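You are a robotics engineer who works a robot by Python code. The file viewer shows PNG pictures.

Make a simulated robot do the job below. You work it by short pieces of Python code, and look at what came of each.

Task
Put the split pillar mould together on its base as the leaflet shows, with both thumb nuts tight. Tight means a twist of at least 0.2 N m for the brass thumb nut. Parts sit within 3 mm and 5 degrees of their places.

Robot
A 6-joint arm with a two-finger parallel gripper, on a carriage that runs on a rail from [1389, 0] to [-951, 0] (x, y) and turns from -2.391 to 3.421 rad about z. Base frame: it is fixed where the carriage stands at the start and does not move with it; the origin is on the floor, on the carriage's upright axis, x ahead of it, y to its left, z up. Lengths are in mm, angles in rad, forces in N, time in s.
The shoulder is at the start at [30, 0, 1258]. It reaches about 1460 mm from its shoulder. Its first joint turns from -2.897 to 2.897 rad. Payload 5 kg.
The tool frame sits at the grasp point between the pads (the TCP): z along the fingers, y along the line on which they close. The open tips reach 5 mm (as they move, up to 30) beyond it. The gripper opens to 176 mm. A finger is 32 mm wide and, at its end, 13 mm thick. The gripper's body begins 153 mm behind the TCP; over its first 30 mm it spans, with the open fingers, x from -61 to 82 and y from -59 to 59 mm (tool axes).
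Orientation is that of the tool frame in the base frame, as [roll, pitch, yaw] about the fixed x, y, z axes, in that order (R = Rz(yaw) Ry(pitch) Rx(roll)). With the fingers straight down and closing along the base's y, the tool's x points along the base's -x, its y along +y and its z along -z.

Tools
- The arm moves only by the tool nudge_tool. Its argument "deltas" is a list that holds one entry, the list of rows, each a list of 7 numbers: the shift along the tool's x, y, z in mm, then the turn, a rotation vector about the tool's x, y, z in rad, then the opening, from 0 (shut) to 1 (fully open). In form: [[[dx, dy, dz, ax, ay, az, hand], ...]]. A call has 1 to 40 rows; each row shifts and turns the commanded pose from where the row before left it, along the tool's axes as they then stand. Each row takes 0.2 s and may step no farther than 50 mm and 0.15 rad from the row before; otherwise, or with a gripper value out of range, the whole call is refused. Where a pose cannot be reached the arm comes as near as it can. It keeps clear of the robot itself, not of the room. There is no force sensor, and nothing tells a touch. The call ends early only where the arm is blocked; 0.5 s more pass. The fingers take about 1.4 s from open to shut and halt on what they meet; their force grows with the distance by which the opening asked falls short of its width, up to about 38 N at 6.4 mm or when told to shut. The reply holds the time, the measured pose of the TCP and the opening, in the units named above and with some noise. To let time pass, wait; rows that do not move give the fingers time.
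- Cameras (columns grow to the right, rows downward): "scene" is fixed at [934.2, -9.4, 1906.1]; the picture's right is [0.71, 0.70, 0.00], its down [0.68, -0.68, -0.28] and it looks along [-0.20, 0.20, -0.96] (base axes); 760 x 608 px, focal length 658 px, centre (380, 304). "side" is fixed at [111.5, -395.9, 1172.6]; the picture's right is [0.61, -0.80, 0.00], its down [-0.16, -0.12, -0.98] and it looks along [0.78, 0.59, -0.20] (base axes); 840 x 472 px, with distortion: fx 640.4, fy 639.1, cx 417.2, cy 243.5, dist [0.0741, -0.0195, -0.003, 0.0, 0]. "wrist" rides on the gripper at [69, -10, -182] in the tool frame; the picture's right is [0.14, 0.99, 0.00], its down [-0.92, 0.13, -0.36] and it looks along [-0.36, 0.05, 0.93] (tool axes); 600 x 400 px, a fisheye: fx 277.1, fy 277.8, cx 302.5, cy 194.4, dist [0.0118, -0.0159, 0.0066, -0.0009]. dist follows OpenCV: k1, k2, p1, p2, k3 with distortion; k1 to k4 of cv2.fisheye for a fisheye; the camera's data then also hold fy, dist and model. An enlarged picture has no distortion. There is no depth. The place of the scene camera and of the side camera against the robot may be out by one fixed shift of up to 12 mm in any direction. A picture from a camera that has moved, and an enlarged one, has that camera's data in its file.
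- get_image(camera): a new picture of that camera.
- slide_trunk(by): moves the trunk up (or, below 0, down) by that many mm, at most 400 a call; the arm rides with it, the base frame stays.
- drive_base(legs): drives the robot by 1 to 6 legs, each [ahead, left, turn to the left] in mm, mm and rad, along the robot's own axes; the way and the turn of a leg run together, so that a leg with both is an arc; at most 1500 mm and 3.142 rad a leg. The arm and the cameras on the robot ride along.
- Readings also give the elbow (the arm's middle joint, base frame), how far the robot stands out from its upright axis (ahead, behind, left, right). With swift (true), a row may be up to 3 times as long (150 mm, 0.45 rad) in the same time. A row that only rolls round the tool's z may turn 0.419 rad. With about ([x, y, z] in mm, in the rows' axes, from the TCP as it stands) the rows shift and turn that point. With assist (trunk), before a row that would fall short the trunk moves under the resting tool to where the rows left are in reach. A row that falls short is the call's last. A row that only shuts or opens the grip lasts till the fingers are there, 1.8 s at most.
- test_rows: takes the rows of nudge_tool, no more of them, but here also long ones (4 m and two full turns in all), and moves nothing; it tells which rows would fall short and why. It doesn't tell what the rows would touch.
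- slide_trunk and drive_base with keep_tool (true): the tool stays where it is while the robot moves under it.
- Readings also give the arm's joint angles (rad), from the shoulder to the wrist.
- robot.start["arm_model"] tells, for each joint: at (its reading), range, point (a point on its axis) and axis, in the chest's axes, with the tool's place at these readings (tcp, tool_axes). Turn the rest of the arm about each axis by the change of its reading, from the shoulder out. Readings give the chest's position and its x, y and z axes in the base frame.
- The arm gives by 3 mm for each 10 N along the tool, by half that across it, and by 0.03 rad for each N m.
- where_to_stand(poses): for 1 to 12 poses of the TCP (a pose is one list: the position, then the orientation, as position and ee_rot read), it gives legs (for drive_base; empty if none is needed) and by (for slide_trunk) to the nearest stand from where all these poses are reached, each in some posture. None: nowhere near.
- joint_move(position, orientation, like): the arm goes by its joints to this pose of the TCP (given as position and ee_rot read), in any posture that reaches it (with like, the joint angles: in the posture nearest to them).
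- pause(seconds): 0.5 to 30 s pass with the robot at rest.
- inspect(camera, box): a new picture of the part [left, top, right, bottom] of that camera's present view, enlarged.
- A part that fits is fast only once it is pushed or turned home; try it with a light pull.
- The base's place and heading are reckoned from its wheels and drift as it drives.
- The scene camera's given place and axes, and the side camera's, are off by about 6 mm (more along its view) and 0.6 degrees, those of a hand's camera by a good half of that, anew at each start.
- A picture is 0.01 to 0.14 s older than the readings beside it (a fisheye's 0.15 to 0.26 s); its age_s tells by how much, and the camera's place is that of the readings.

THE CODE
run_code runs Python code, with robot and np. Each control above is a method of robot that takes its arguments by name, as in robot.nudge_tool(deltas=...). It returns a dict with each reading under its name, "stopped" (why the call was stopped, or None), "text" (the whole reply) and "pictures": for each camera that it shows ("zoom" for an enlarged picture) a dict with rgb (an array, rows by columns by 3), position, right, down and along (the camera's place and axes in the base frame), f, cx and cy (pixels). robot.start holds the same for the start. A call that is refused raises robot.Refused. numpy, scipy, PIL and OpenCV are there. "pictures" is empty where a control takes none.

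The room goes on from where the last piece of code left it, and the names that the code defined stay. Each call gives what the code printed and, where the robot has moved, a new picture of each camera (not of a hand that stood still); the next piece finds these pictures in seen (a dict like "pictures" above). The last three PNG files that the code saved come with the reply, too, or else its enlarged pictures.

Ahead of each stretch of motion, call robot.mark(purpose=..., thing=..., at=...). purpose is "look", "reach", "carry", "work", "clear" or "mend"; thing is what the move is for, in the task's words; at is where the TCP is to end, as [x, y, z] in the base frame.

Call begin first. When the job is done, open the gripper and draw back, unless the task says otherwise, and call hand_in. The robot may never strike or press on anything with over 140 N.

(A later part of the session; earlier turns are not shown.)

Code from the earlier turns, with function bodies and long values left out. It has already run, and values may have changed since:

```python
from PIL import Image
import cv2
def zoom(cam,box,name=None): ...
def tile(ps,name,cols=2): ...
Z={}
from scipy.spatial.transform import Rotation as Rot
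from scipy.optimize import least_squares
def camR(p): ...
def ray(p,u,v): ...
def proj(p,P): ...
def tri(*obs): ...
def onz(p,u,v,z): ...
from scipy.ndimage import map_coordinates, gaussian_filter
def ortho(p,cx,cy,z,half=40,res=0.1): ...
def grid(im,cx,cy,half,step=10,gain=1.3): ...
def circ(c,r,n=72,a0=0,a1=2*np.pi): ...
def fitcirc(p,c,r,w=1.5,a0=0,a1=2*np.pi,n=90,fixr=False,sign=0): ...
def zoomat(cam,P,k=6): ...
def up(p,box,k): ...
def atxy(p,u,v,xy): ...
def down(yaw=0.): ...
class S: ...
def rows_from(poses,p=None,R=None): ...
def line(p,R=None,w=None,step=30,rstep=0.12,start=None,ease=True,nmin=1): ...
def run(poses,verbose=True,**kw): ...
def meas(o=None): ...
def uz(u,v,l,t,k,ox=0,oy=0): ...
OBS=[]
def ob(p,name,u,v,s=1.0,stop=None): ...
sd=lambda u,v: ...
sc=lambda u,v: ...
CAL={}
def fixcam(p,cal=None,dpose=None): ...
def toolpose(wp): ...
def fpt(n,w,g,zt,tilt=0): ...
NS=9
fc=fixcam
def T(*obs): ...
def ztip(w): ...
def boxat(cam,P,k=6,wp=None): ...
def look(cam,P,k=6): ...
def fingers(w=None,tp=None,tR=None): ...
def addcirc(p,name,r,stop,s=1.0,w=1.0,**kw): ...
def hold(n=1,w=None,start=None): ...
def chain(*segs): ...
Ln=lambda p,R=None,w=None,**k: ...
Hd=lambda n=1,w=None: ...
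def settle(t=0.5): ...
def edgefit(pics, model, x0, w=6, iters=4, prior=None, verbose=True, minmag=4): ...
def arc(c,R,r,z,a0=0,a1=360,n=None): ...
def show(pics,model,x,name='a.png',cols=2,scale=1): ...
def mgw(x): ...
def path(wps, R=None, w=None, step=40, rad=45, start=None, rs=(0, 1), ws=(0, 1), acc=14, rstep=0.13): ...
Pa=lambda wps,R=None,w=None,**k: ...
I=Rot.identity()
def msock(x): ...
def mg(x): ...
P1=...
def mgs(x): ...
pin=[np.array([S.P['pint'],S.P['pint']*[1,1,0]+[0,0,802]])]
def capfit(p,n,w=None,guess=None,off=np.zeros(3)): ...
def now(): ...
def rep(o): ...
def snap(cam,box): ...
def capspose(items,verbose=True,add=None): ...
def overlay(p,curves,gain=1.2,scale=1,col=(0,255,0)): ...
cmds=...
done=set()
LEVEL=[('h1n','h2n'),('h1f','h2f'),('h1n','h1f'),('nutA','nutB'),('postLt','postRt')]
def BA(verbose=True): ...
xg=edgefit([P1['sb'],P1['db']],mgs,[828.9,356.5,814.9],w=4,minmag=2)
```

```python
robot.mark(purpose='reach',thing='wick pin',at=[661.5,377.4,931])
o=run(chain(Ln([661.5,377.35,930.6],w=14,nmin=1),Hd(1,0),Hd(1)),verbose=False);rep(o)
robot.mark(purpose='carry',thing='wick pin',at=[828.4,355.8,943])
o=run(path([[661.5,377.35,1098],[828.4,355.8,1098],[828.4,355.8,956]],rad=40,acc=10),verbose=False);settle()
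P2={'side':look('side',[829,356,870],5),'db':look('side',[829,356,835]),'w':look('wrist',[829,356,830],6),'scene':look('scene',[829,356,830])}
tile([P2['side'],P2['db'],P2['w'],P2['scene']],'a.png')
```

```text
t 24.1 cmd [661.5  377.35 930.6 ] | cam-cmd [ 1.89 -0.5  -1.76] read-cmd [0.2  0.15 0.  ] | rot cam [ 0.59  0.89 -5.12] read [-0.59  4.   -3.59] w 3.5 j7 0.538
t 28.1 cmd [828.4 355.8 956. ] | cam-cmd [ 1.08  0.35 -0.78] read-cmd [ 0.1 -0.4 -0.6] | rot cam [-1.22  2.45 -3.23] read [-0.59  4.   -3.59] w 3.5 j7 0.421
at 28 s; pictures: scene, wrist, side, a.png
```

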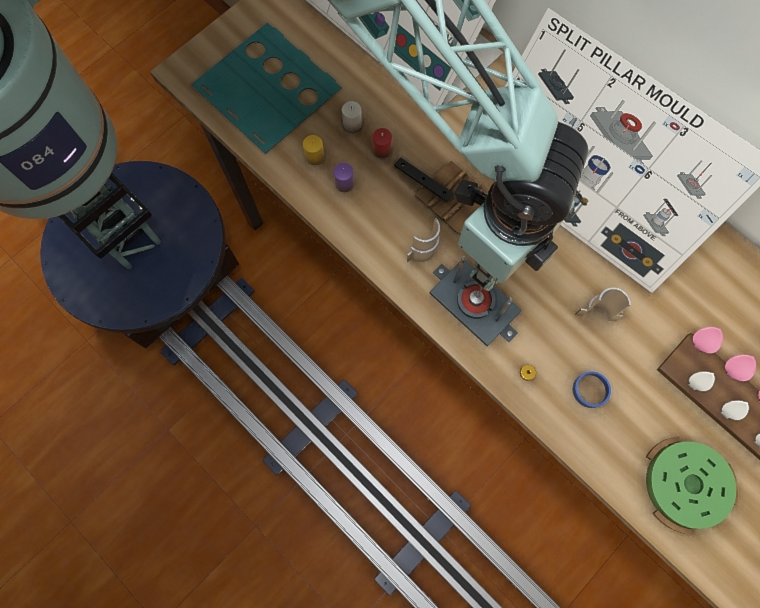

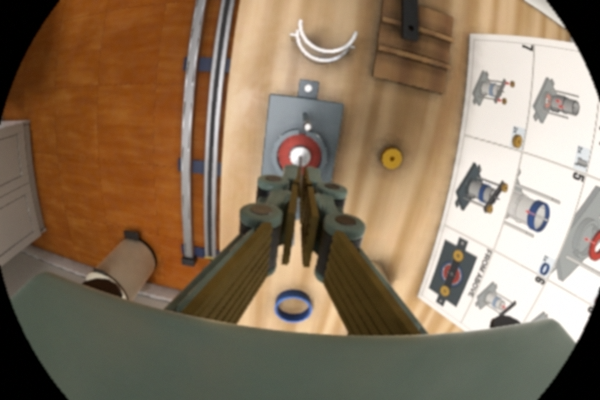

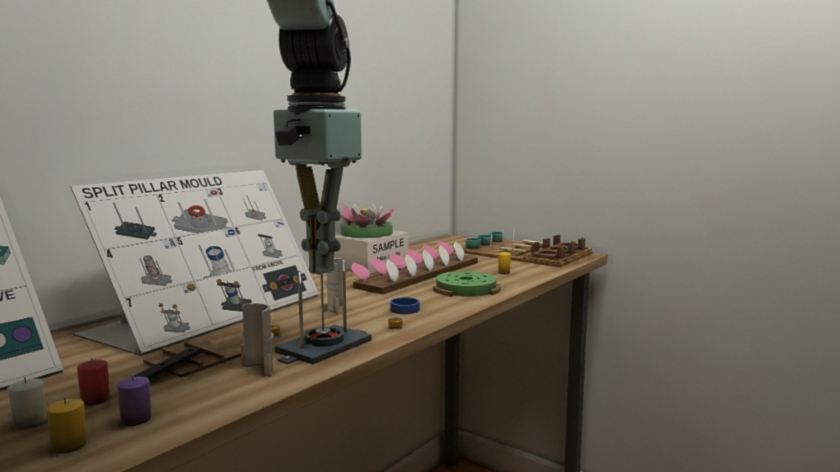

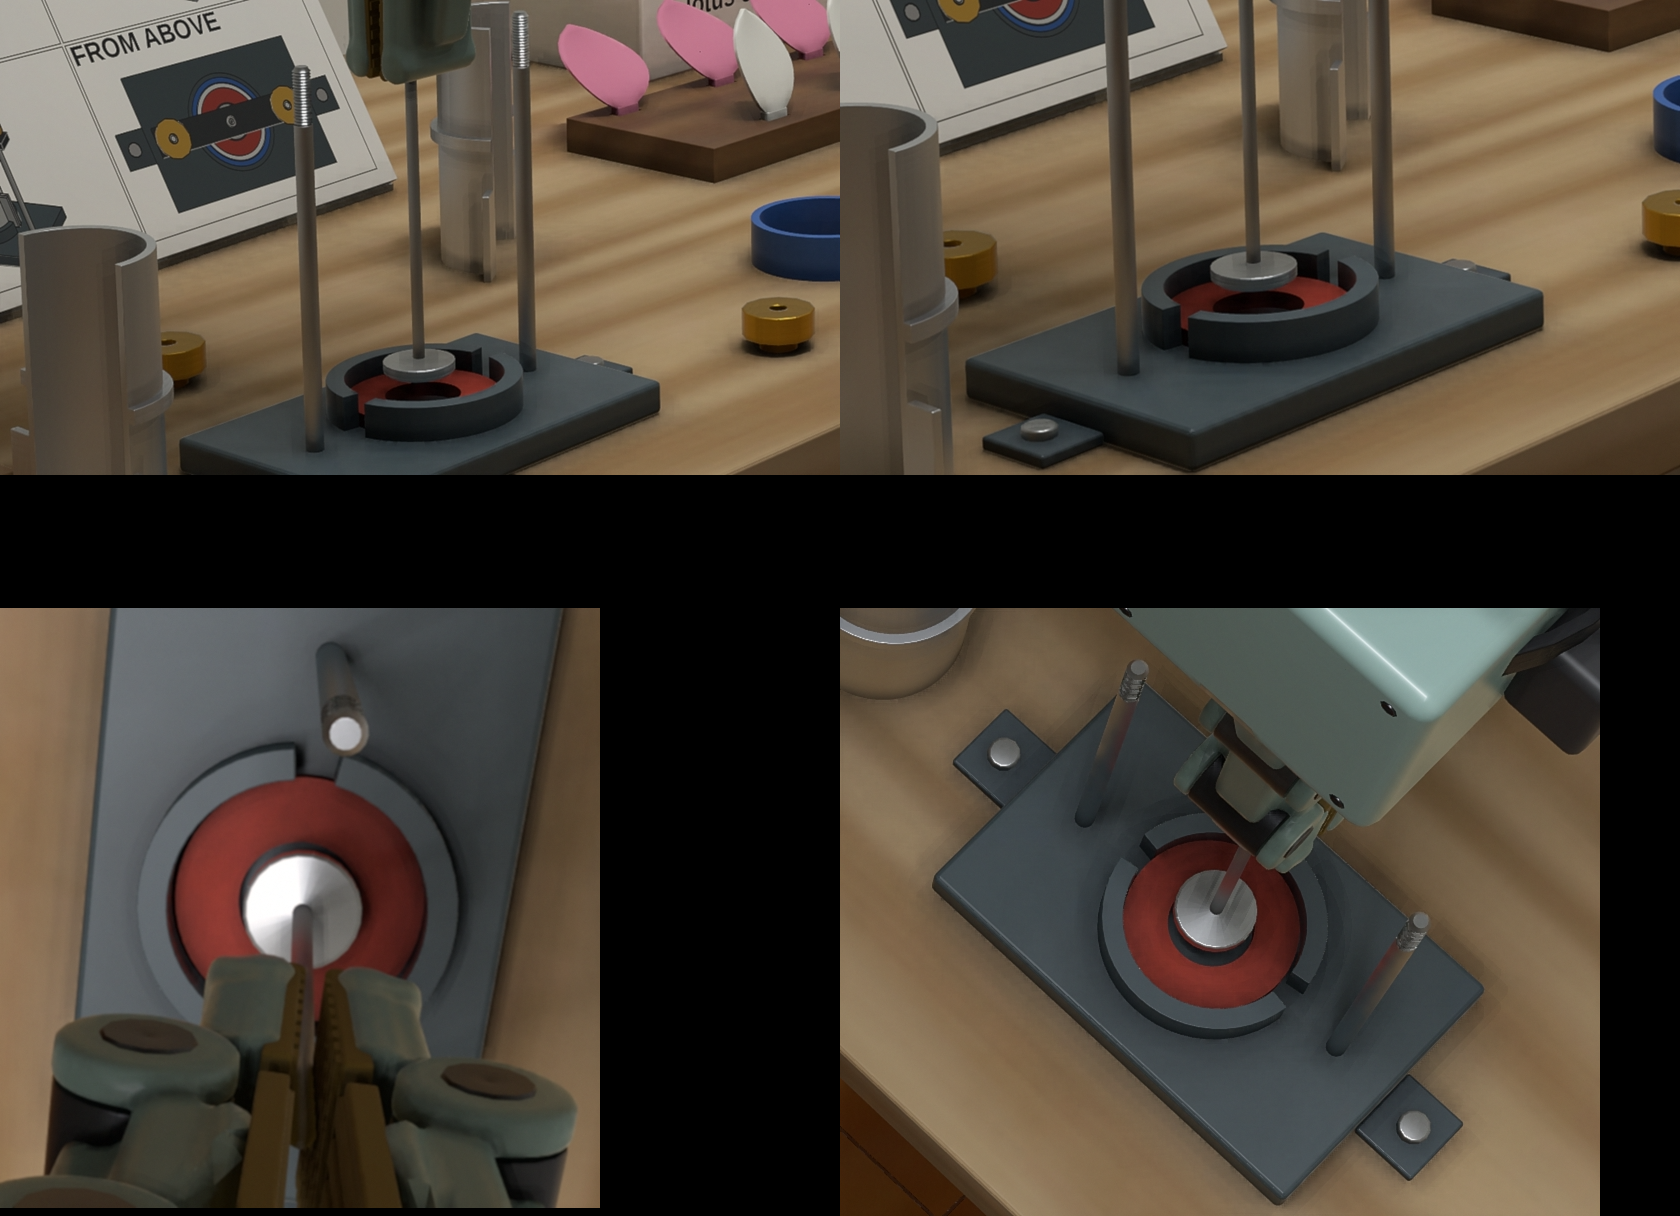

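```python
def mpin(x):
    c=x[:3]
    return [(0,arc(c,I,x[3],0,100,410)),(1,arc(c,I,x[3],0,-50,20)),(1,arc(c,I,x[3],0,55,130)),(1,arc(c,I,x[3],-x[4],145,305))]
xp=edgefit([P2['scene'],P2['db']],mpin,[828,356,827,11.85,4],w=5)
print('hole',xg)
capspose([(P2['scene'],('L',-1,-1)),(P2['w'],('L',1,1)),(P2['w'],('L',1,-1))])
cs=mpin(xp)
tile([overlay(fc(P2['scene']),[P for j,P in cs if j==0],scale=3)[700:1150,900:1400],overlay(fc(P2['db']),[P for j,P in cs if j==1],scale=3)[650:1100,1000:1500]],'a.png')
```

```text
fit [827.47 356.51 827.77  11.87   3.73] n 118 med 0.25
hole [828.38 355.78 815.58]
   skip scene ('L', -1, -1) 6.22 0.32
  caps pos [828.64 355.79 955.72] -cmd [ 0.24 -0.01 -0.28] dw -1.08 res [0.58 0.35 0.29 0.59]
at 28 s; pictures: a.png
```

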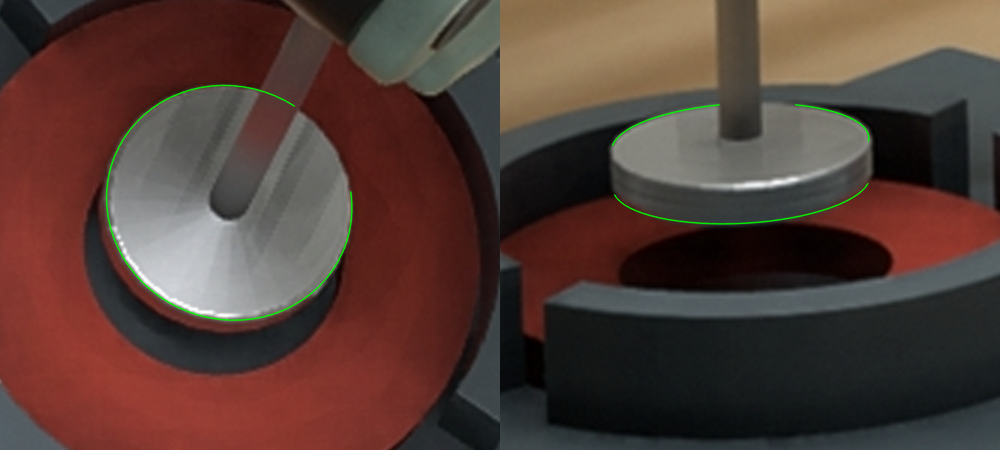

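```python
p=S.p+[1.05,-0.85,0]
o=run(chain(Ln(p+[0,0,-4],nmin=2,ease=False),Ln(p+[0,0,-13.1],nmin=4,ease=False)),verbose=False);settle()
P3={'db':look('side',[829,356,835]),'scene':look('scene',[829,356,830]),'w':look('wrist',[829,356,815],6)}
print(fitcirc(fc(P3['scene']),[828.5,355.7,814.6],11.85,w=.6,a0=1.8,a1=7.1))
tile([overlay(fc(P3['scene']),[],scale=3)[700:1150,900:1400],overlay(fc(P3['db']),[circ([828.5,355.7,814.5],11.85)],scale=3)[650:1100,1000:1500],P3['w']],'a.png',3)
```

```text
t 30.1 cmd [829.45 354.95 942.9 ] | cam-cmd [ 0.99  0.86 -0.98] read-cmd [ 0.25 -0.65  0.3 ] | rot cam [ 0.85  2.78 -4.96] read [-0.59  4.   -3.59] w 3.5 j7 0.419
(array([828.83, 356.08, 814.6 ]), 11.84, 0.07)
at 30 s; pictures: scene, wrist, side, a.png
```

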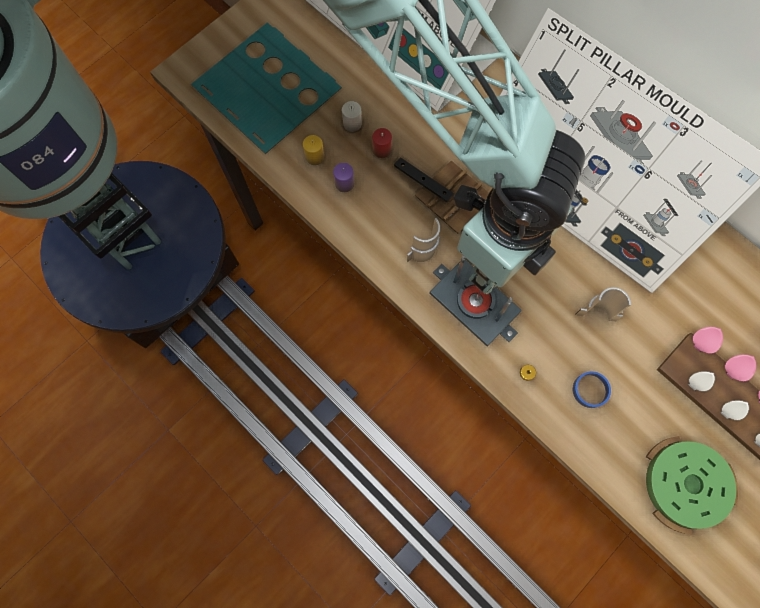

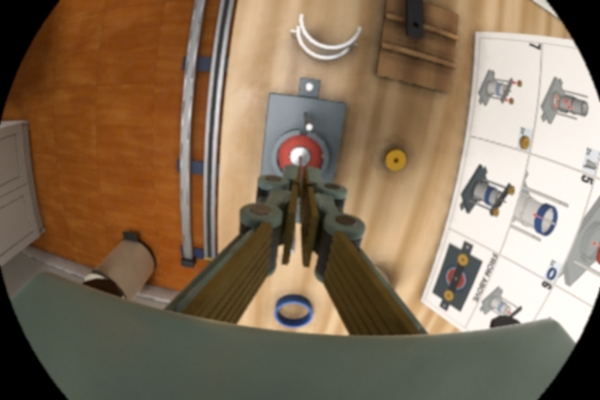

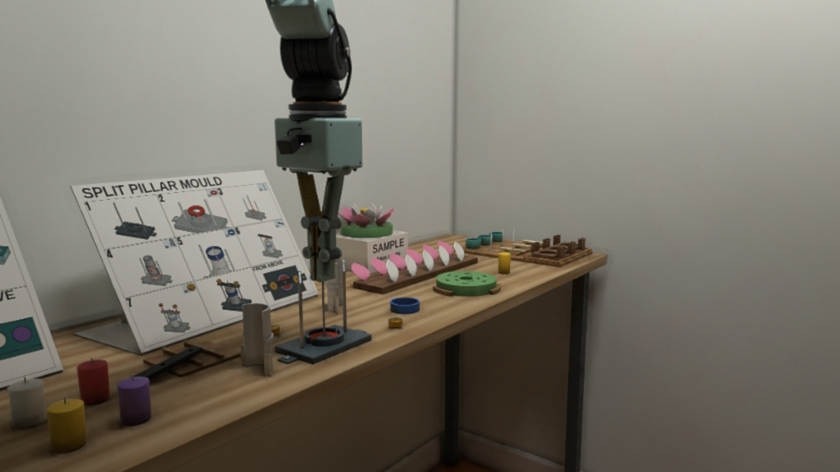

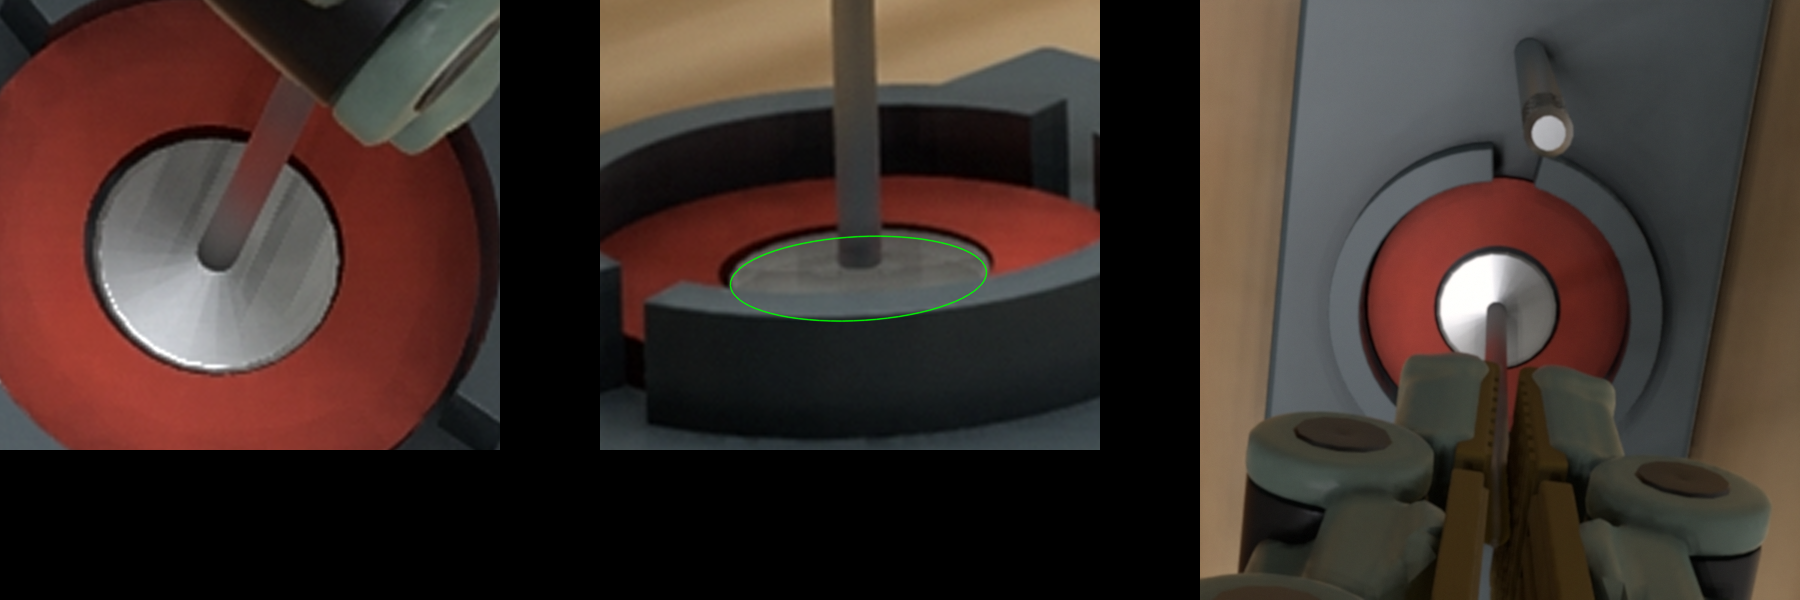

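```python
def seg(c,R,a,b,n=6): return np.array(c)+R.apply(np.linspace(a,b,n))
Rz=lambda deg:Rot.from_euler('z',deg,degrees=True)
# half frame: origin on the axis at the rim's height, convex side towards +y
def mhalf_top(x):
    c=[x[0],x[1],x[2]];R=Rz(x[3]);ro,ri,gap=x[4:7]
    return [(0,arc(c,R,ro,0,5,175)),(0,arc(c,R,ri,0,5,175)),(0,seg(c,R,[23.6,gap,0],[25.3,gap,0],4)),(0,seg(c,R,[-23.6,gap,0],[-25.3,gap,0],4)),(1,arc(c,R,ro,0,5,175)),(1,arc(c,R,ri,0,5,175))]
HS={'h1s':look('scene',[700,362,860]),'h1d':look('side',[700,362,870]),'h2s':Z['s3'],'h2d':Z['dh2']}
x1=edgefit([Z['s1'],Z['dh1t']],mhalf_top,[690,362,898.2,-93.4,25.9,23,0.6],w=3)
x2=edgefit([Z['s3'],Z['dh2']],mhalf_top,[1000.5,483.7,898.2,35,25.9,23,0.6],w=3)
for nm,p,x in (('h1',Z['s1'],x1),('h2',Z['s3'],x2)): pass
for nm,uv in (('tabL out',(311,968-608)),('tabL in',(346,973-608)),('tabR out',(563,1008-608)),('collar',(363,955-608))):
    z=898.2-65 if 'tab' in nm else 898.2-44.5
    print(nm,Rz(x2[3]).inv().apply(onz(fc(Z['s3']),*uv,z)-x2[:3]))
sp=dict(robot.start['pictures']['scene'],cam='scene');dp=dict(robot.start['pictures']['side'],cam='side')
print('leaflet TL',T((sp,548,8),(dp,71,186)),'BR',T((sp,652,291),(dp,317,296)),'BL',T((sp,468,156),(dp,142,353)))
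def ortho2(p,c,yaw,z,half=42,res=0.1):
    n=int(2*half/res);t=-half+(np.arange(n)+.5)*res;X,Y=np.meshgrid(t,-t)
    P=Rz(yaw).apply(np.stack([X.ravel(),Y.ravel(),0*X.ravel()],1))+[c[0],c[1],z]
    uv=proj(fc(p),P).astype(np.float32)
    return grid(cv2.remap(p['rgb'],uv[:,0].reshape(n,n),uv[:,1].reshape(n,n),cv2.INTER_CUBIC),0,0,half)
tile([ortho2(Z['s3'],x2,x2[3],x2[2]),ortho2(Z['s3'],x2,x2[3],x2[2]-65)],'a.png')
```

```text
fit [690.04 362.2  898.14 -93.    25.83  23.02   0.46] n 144 med 0.23
  fit [1000.32  483.54  898.66   35.01   25.77   22.99    0.24] n 142 med 0.24
tabL out [-35.25   1.58 -65.46]
tabL in [-25.36   1.78 -65.46]
tabR out [ 35.9    1.81 -65.46]
collar [-26.85   0.94 -44.96]
leaflet TL (array([ 612.64,  707.56, 1063.21]), [0.1, 0.1]) BR (array([1040.53,  593.93,  799.11]), [0.7, 0.7]) BL (array([625.33, 559.52, 803.16]), [0.1, 0.1])
at 30 s; pictures: a.png
```

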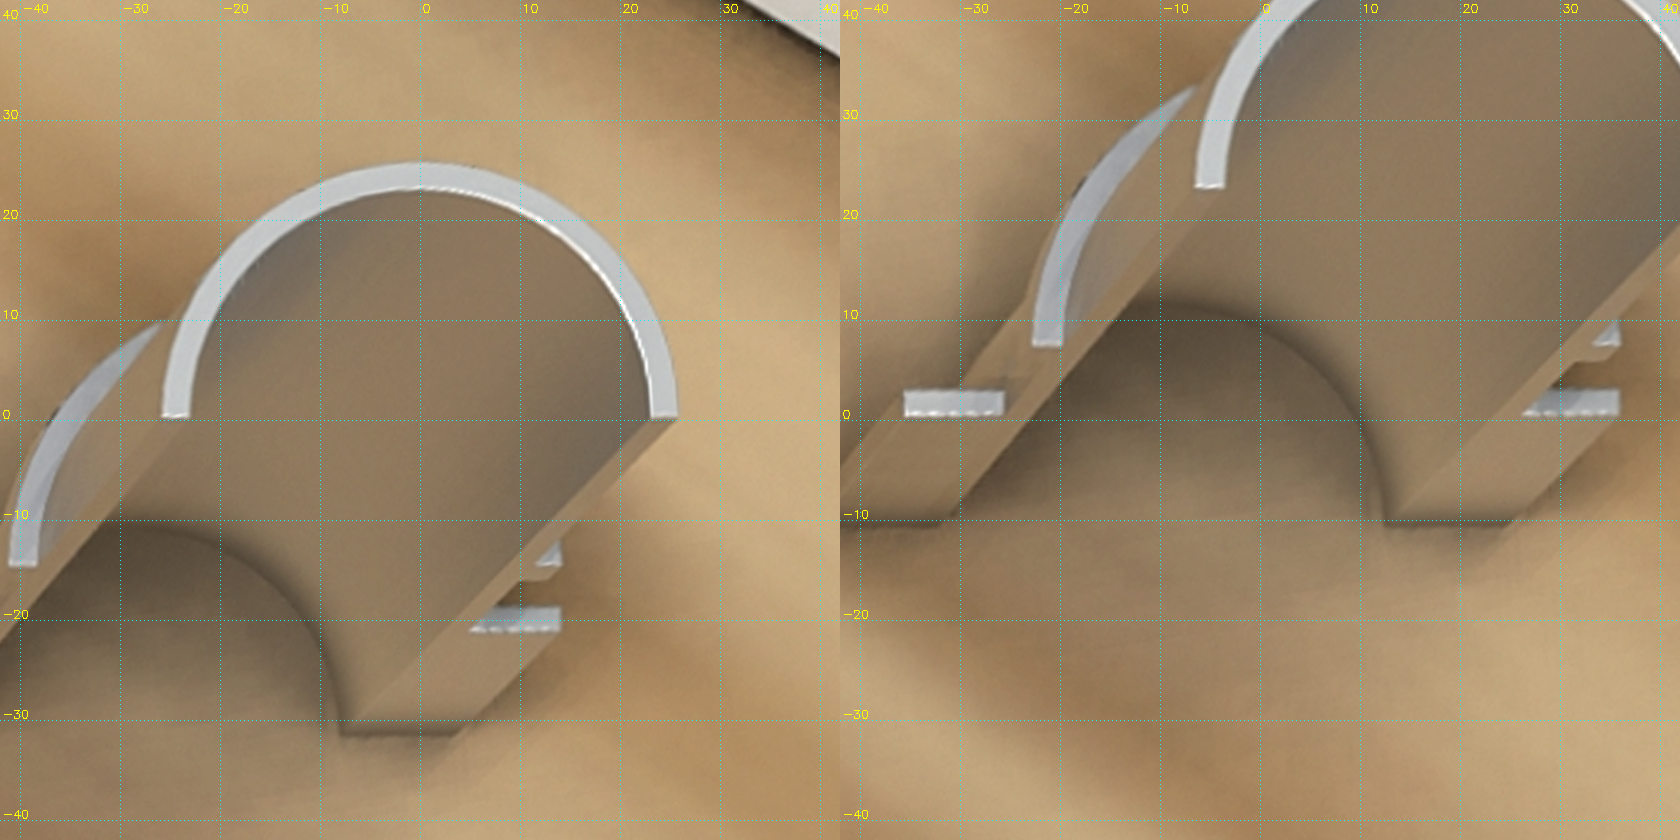

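```python
robot.mark(purpose='clear',thing='wick pin',at=[829.4,355,995])
o=run(chain(Ln(S.p+[0,0,-0.5],nmin=1),Hd(1,20),Hd(1)),verbose=False)
OFF=20.0
g2=np.r_[x2[:2]+Rz(x2[3]).apply([0,OFF,0])[:2],915.6]
robot.mark(purpose='reach',thing='mould half',at=list(map(float,g2)))
o=run(path([[829.4,355,1005],[g2[0],g2[1],1005],g2],R=down(np.radians(x2[3]-90)),w=63,rs=(0.15,0.75),ws=(0.2,0.7),rad=35),verbose=False);settle()
K1={'side':look('side',S.tp-[0,0,10],6),'w':look('wrist',x2[:3],4),'scene':look('scene',x2[:3]),'pin':look('side',[829,356,880],4.5),'pins':look('scene',[829,356,850])}
def halfcurves(c,R):
    return [arc(c,R,25.85,0,1,179),arc(c,R,23,0,1,179),seg(c,R,[25.85,.35,0],[25.85,.35,-65],2),seg(c,R,[-25.85,.35,0],[-25.85,.35,-65],2)]
tile([overlay(fc(K1[k]),fingers()+halfcurves(x2[:3],Rz(x2[3]))) for k in ('side','w','scene')]+[K1['pin']],'a.png')
```

```text
t 36.4 cmd [988.85 499.93 915.6 ] | cam-cmd [-1.19  1.76 -1.44] read-cmd [ 0.85  0.57 -0.8 ] | rot cam [-2.57 -0.68 -5.4 ] read [-3.94  0.4  -0.84] w 63.3 j7 1.447
at 36 s; pictures: scene, wrist, side, a.png
```

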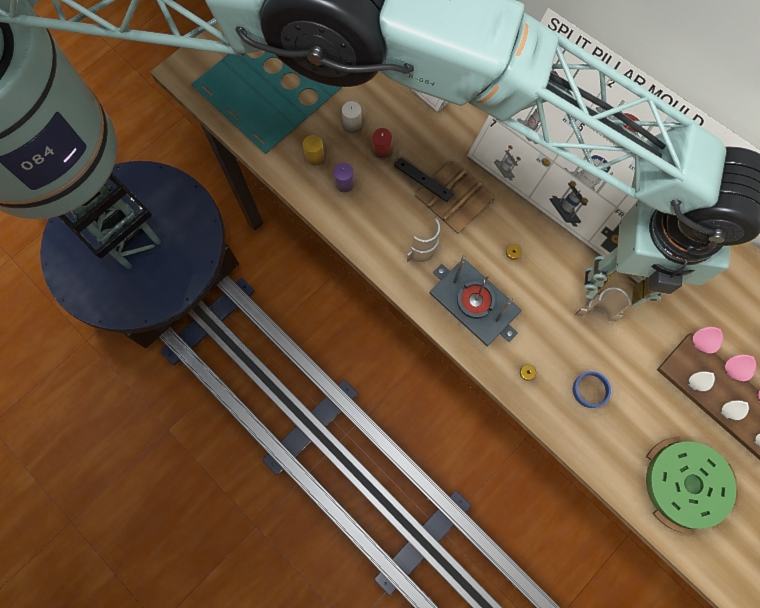

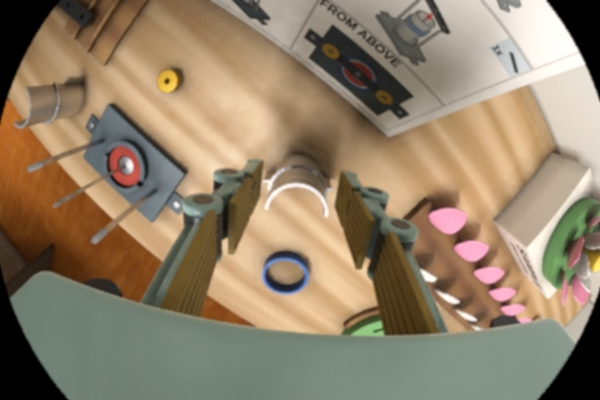

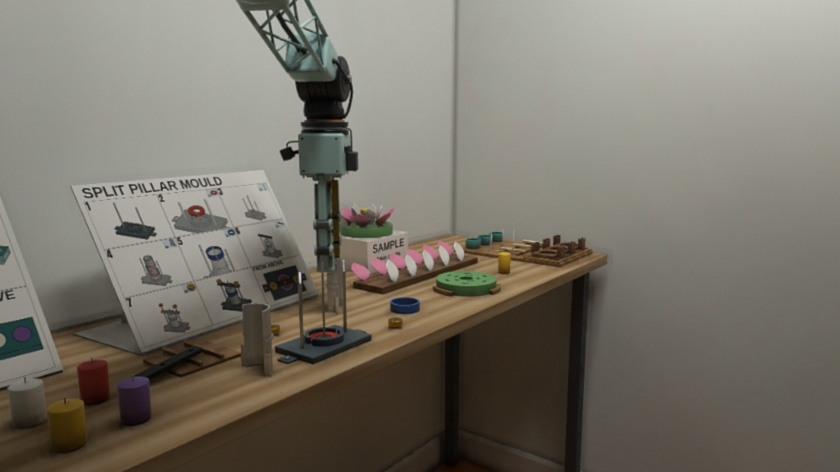

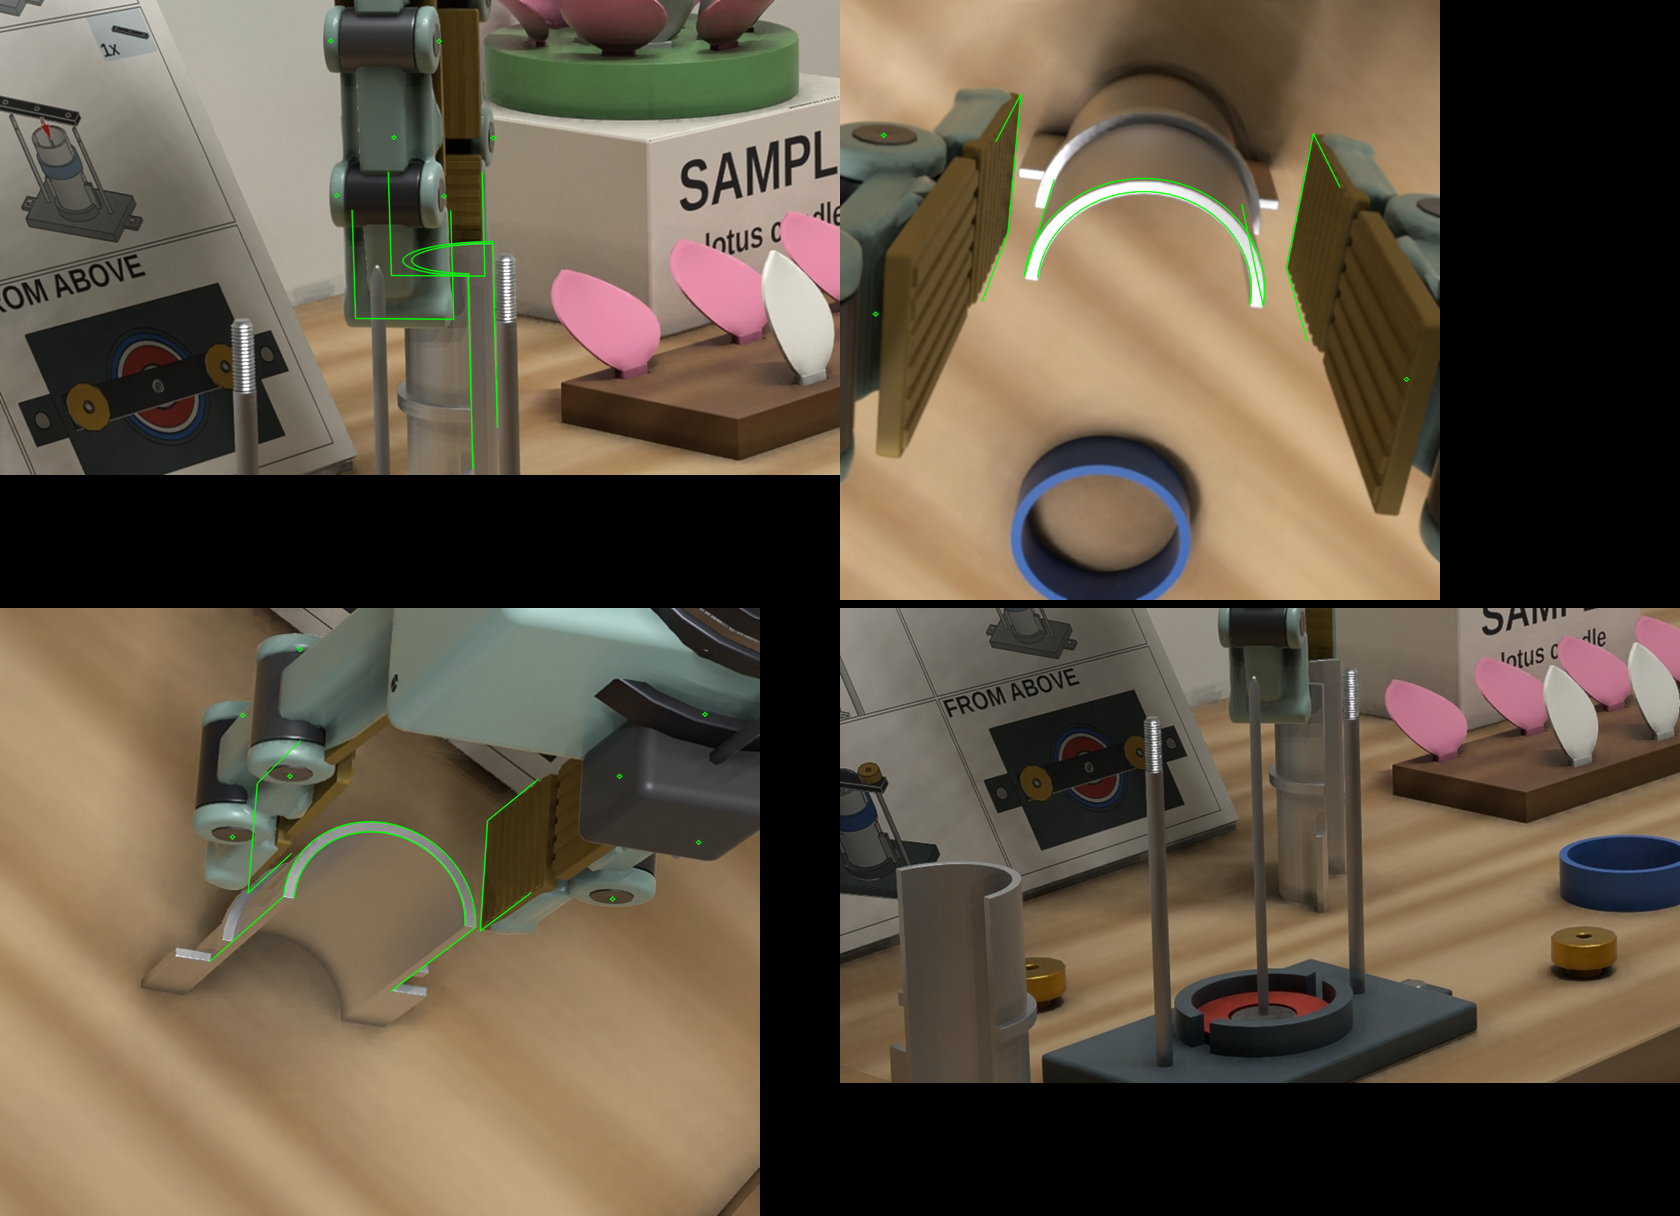

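```python
P=capspose([(K1['scene'],('L',-1,1)),(K1['scene'],('L',-1,-1)),(K1['scene'],('U',-1,-1)),(K1['w'],('L',1,-1))],add='K1')
def mrim(x):
    c=x[:3];R=Rz(x[3])
    return [(0,arc(c,R,25.85,0,5,175)),(0,arc(c,R,23,0,5,175)),(0,seg(c,R,[23.5,.35,0],[25.3,.35,0],5)),(0,seg(c,R,[-23.5,.35,0],[-25.3,.35,0],5)),
      (0,seg(c,R,[31,.35,-65],[35,.35,-65],5)),(0,seg(c,R,[-31,.35,-65],[-35,.35,-65],5)),(0,seg(c,R,[31,3,-65],[35,3,-65],5)),(0,seg(c,R,[-31,3,-65],[-35,3,-65],5))]
xw=edgefit([K1['w']],mrim,x2[:4],w=6,prior=[5,5,1,3])
print('in tool (wrist)',S.tR.inv().apply(xw[:3]-S.tp),'in tool (fixed)',S.tR.inv().apply(x2[:3]-P))
def mrod(x,r=2.0,z0=830,z1=935,pics=None):
    out=[]
    for i,p in enumerate(pics):
        d=np.array(x[:2])-fc(p)['position'][:2];n=np.array([-d[1],d[0],0])/np.linalg.norm(d)
        a=np.array([x[0],x[1],z0]);b=np.array([x[2],x[3],z1])
        out+=[(i,np.linspace(a+s*r*n,b+s*r*n,25)) for s in (-1,1)]
    return out
pp=[K1['pin'],K1['pins']]
xr=edgefit(pp,lambda x:mrod(x,pics=pp),[828.8,355.9,828.8,355.9],w=4)
```

```text
caps pos [988.26 500.8  915.54] -cmd [-0.58  0.87 -0.06] dw -0.38 res [-0.1  -0.25  0.04  0.23  0.06  0.06 -0.32 -0.  ]
  fit [1000.85  482.98  898.06   35.12] n 102 med 0.25
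in tool (wrist) [-21.16  -0.05  17.13] in tool (fixed) [-21.02   0.04  16.92]
  fit [828.78 355.81 828.68 355.61] n 99 med 0.24
at 36 s; pictures: none, as the robot has not moved
```

```python
o=run(chain(Ln(S.p+S.R.apply([-1.2,0,0]),w=57,nmin=1),Hd(1,48.3),Hd(1)),verbose=False);rep(o)
robot.mark(purpose='carry',thing='mould half',at=[828.9,375.3,932.6])
o=run(line(S.p+[0,0,22],nmin=4),verbose=False);settle()
def inhand(p,x0):
    # half's pose in the tool frame from a wrist picture: x,y,z of the rim's centre, and a rotation vector off the nominal
    def m(x):
        R=p['tR']*Rot.from_rotvec(x[3:6])*RH;c=p['tp']+p['tR'].apply(x[:3])
        return [(0,arc(c,R,25.85,0,25,155)),(0,arc(c,R,23,0,5,175)),(0,seg(c,R,[23.5,.35,0],[25.3,.35,0],5)),(0,seg(c,R,[-23.5,.35,0],[-25.3,.35,0],5)),(0,arc(c,R,28.8,-45,35,145))]
    x=edgefit([p],m,x0,w=6,prior=[5,5,.5,.02,.1,.1]);return x,m
RH=down(np.radians(-90)).inv()
K2={'w':look('wrist',S.tp+S.tR.apply([-10,0,17]),5),'side':look('side',S.tp-[0,0,65],5),'scene':look('scene',S.tp-[0,0,50])}
xa,m=inhand(K2['w'],[-20,0,17,0,0,0])
settle(1.5)
K3={'w':look('wrist',S.tp+S.tR.apply([-10,0,17]),5)}
xb,m3=inhand(K3['w'],xa)
tile([overlay(fc(K2['w']),[P for j,P in m(xa)]),K3['w'],K2['side'],K2['scene']],'a.png')
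```

```text
t 37.2 cmd [989.54 498.94 915.6 ] | cam-cmd [-1.32  0.84 -1.04] read-cmd [-1.34  0.16  0.5 ] | rot cam [-3.95  0.91 -4.34] read [-3.94  0.4  -0.84] w 50.4 j7 1.445
t 39.0 cmd [989.54 498.94 937.6 ] | cam-cmd [-0.31  1.41 -0.57] read-cmd [-1.44  0.56  0.3 ] | rot cam [-1.31  0.78 -4.72] read [-3.94  0.4  -0.84] w 50.4 j7 1.445
  fit [-20.26  -0.05  16.86  -0.    -0.01   0.01] n 98 med 0.29
t 40.5 cmd [989.54 498.94 937.6 ] | cam-cmd [-0.19  1.41 -0.56] read-cmd [-1.34  0.56  0.4 ] | rot cam [-1.31  0.65 -4.74] read [-3.94  0.4  -0.84] w 50.4 j7 1.445
  fit [-20.2   -0.07  16.68  -0.    -0.01   0.  ] n 98 med 0.35
at 40 s; pictures: scene, wrist, side, a.png
```

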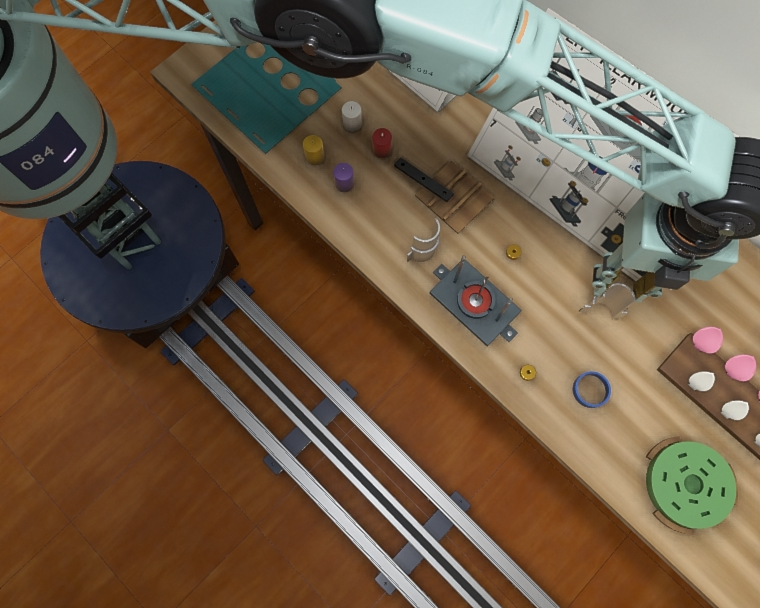

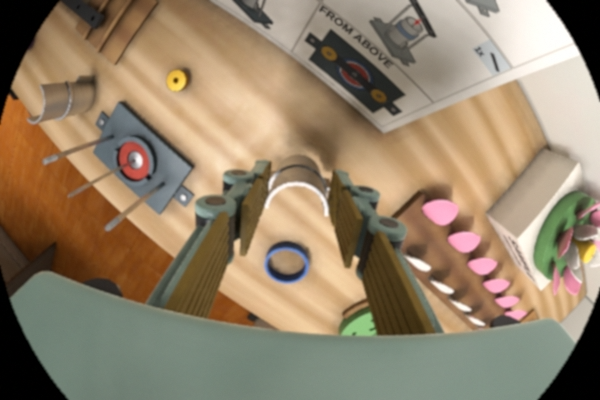

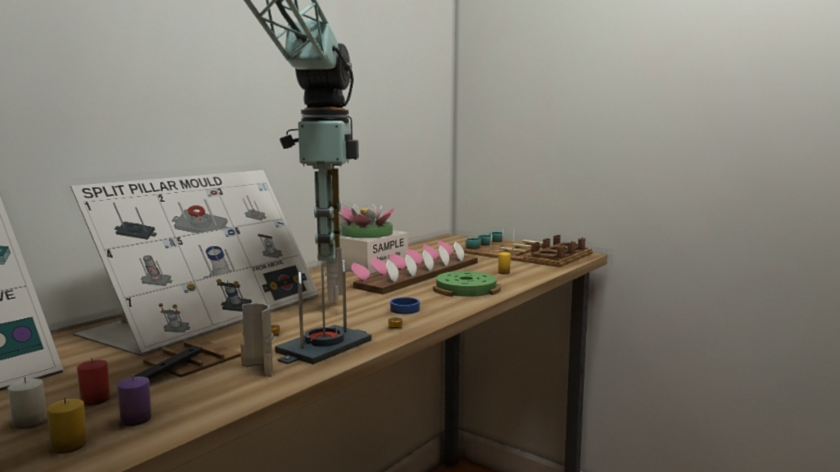

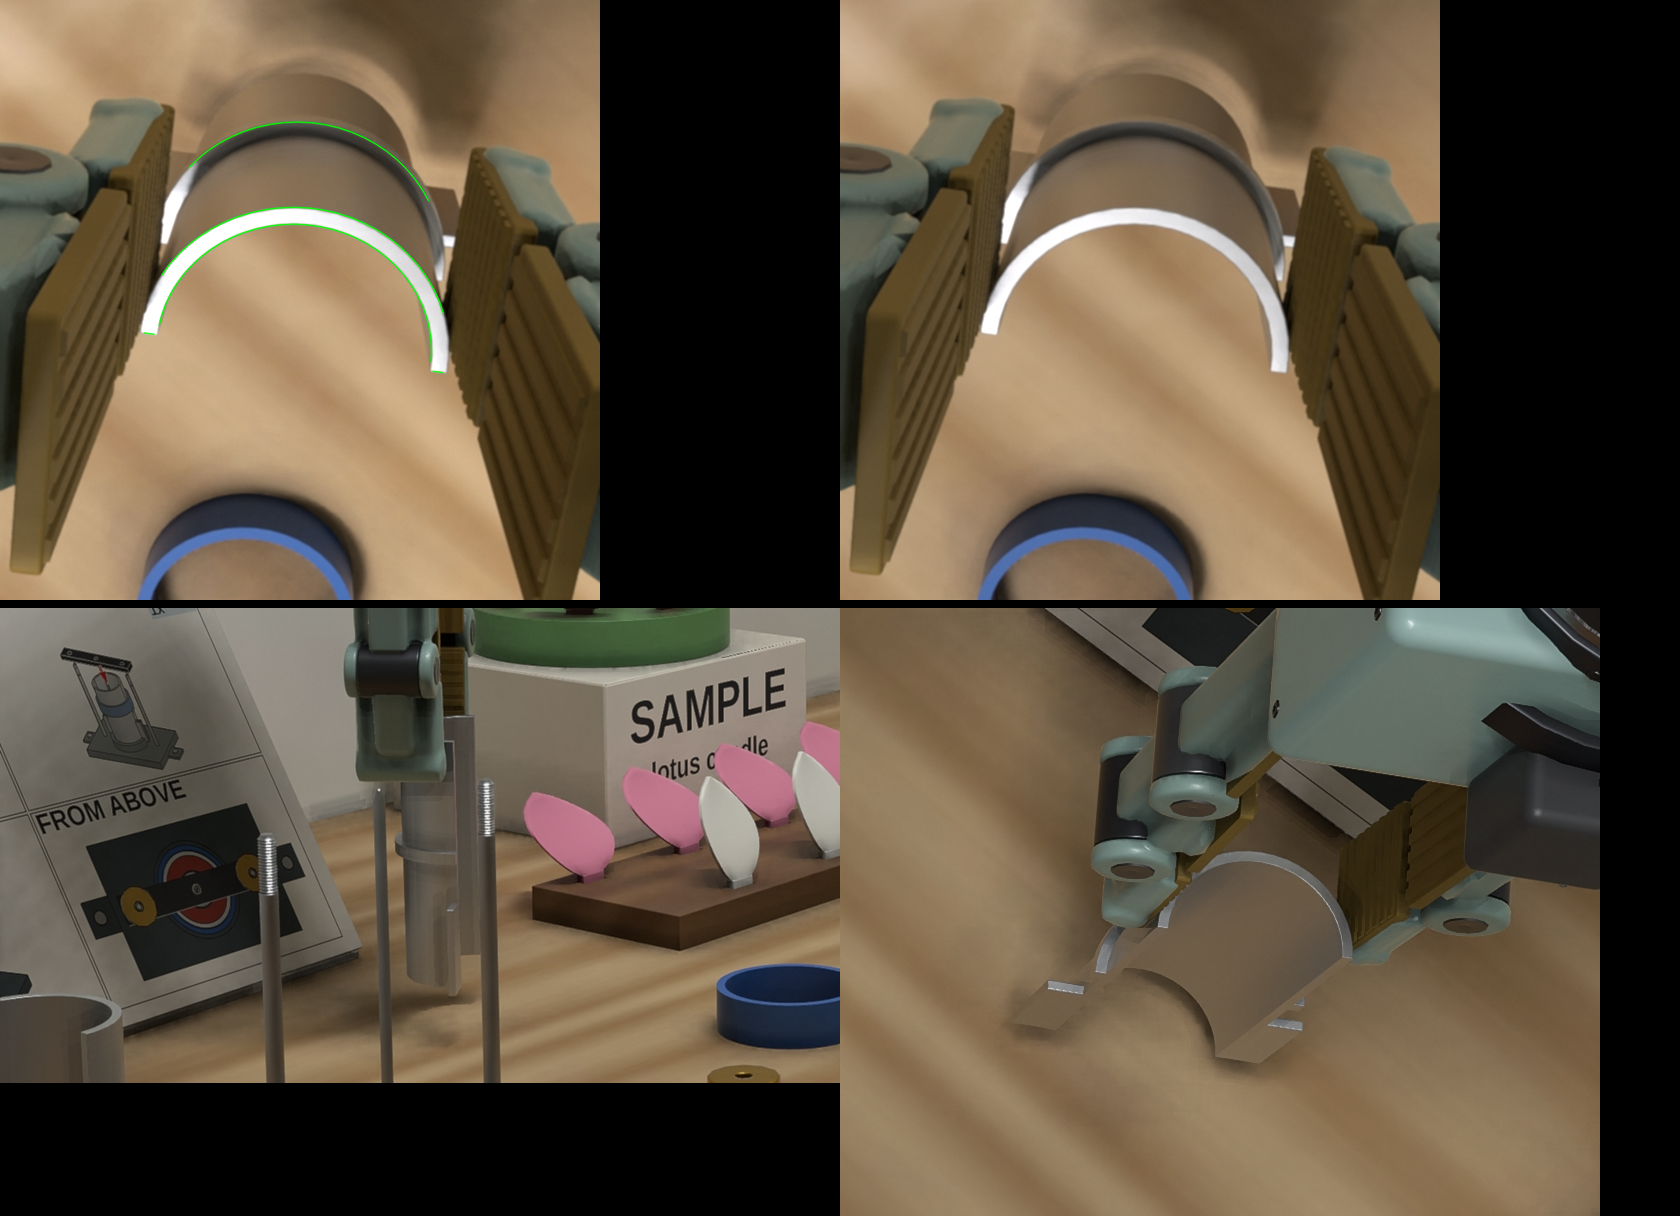

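```python
C=np.array([828.9,355.3])
robot.mark(purpose='carry',thing='mould half',at=[828.9,375.5,932.6])
o=run(path([[828.9,470,958],[828.9,375.6,944]],R=down(np.radians(-90)),rs=(0.05,0.6),rad=60,step=30,acc=8),verbose=False);settle()
K4={'w':look('wrist',S.tp+S.tR.apply([-10,0,50]),5),'side':look('side',[829,356,885],4.5),'db':look('side',[829,356,840]),'scene':look('scene',[829,356,860])}
hc=halfcurves(S.tp+S.tR.apply([-20.2,0,16.8]),Rz(0))
tile([K4['side'],K4['db'],K4['w'],K4['scene']],'a.png')
```

```text
t 44.7 cmd [828.9 375.6 944. ] | cam-cmd [-0.38  1.56 -0.11] read-cmd [-0.3  0.3 -1.1] | rot cam [-5.16 -3.32  0.26] read [-3.   -0.59  0.2 ] w 50.4 j7 2.018
at 45 s; pictures: scene, wrist, side, a.png
```

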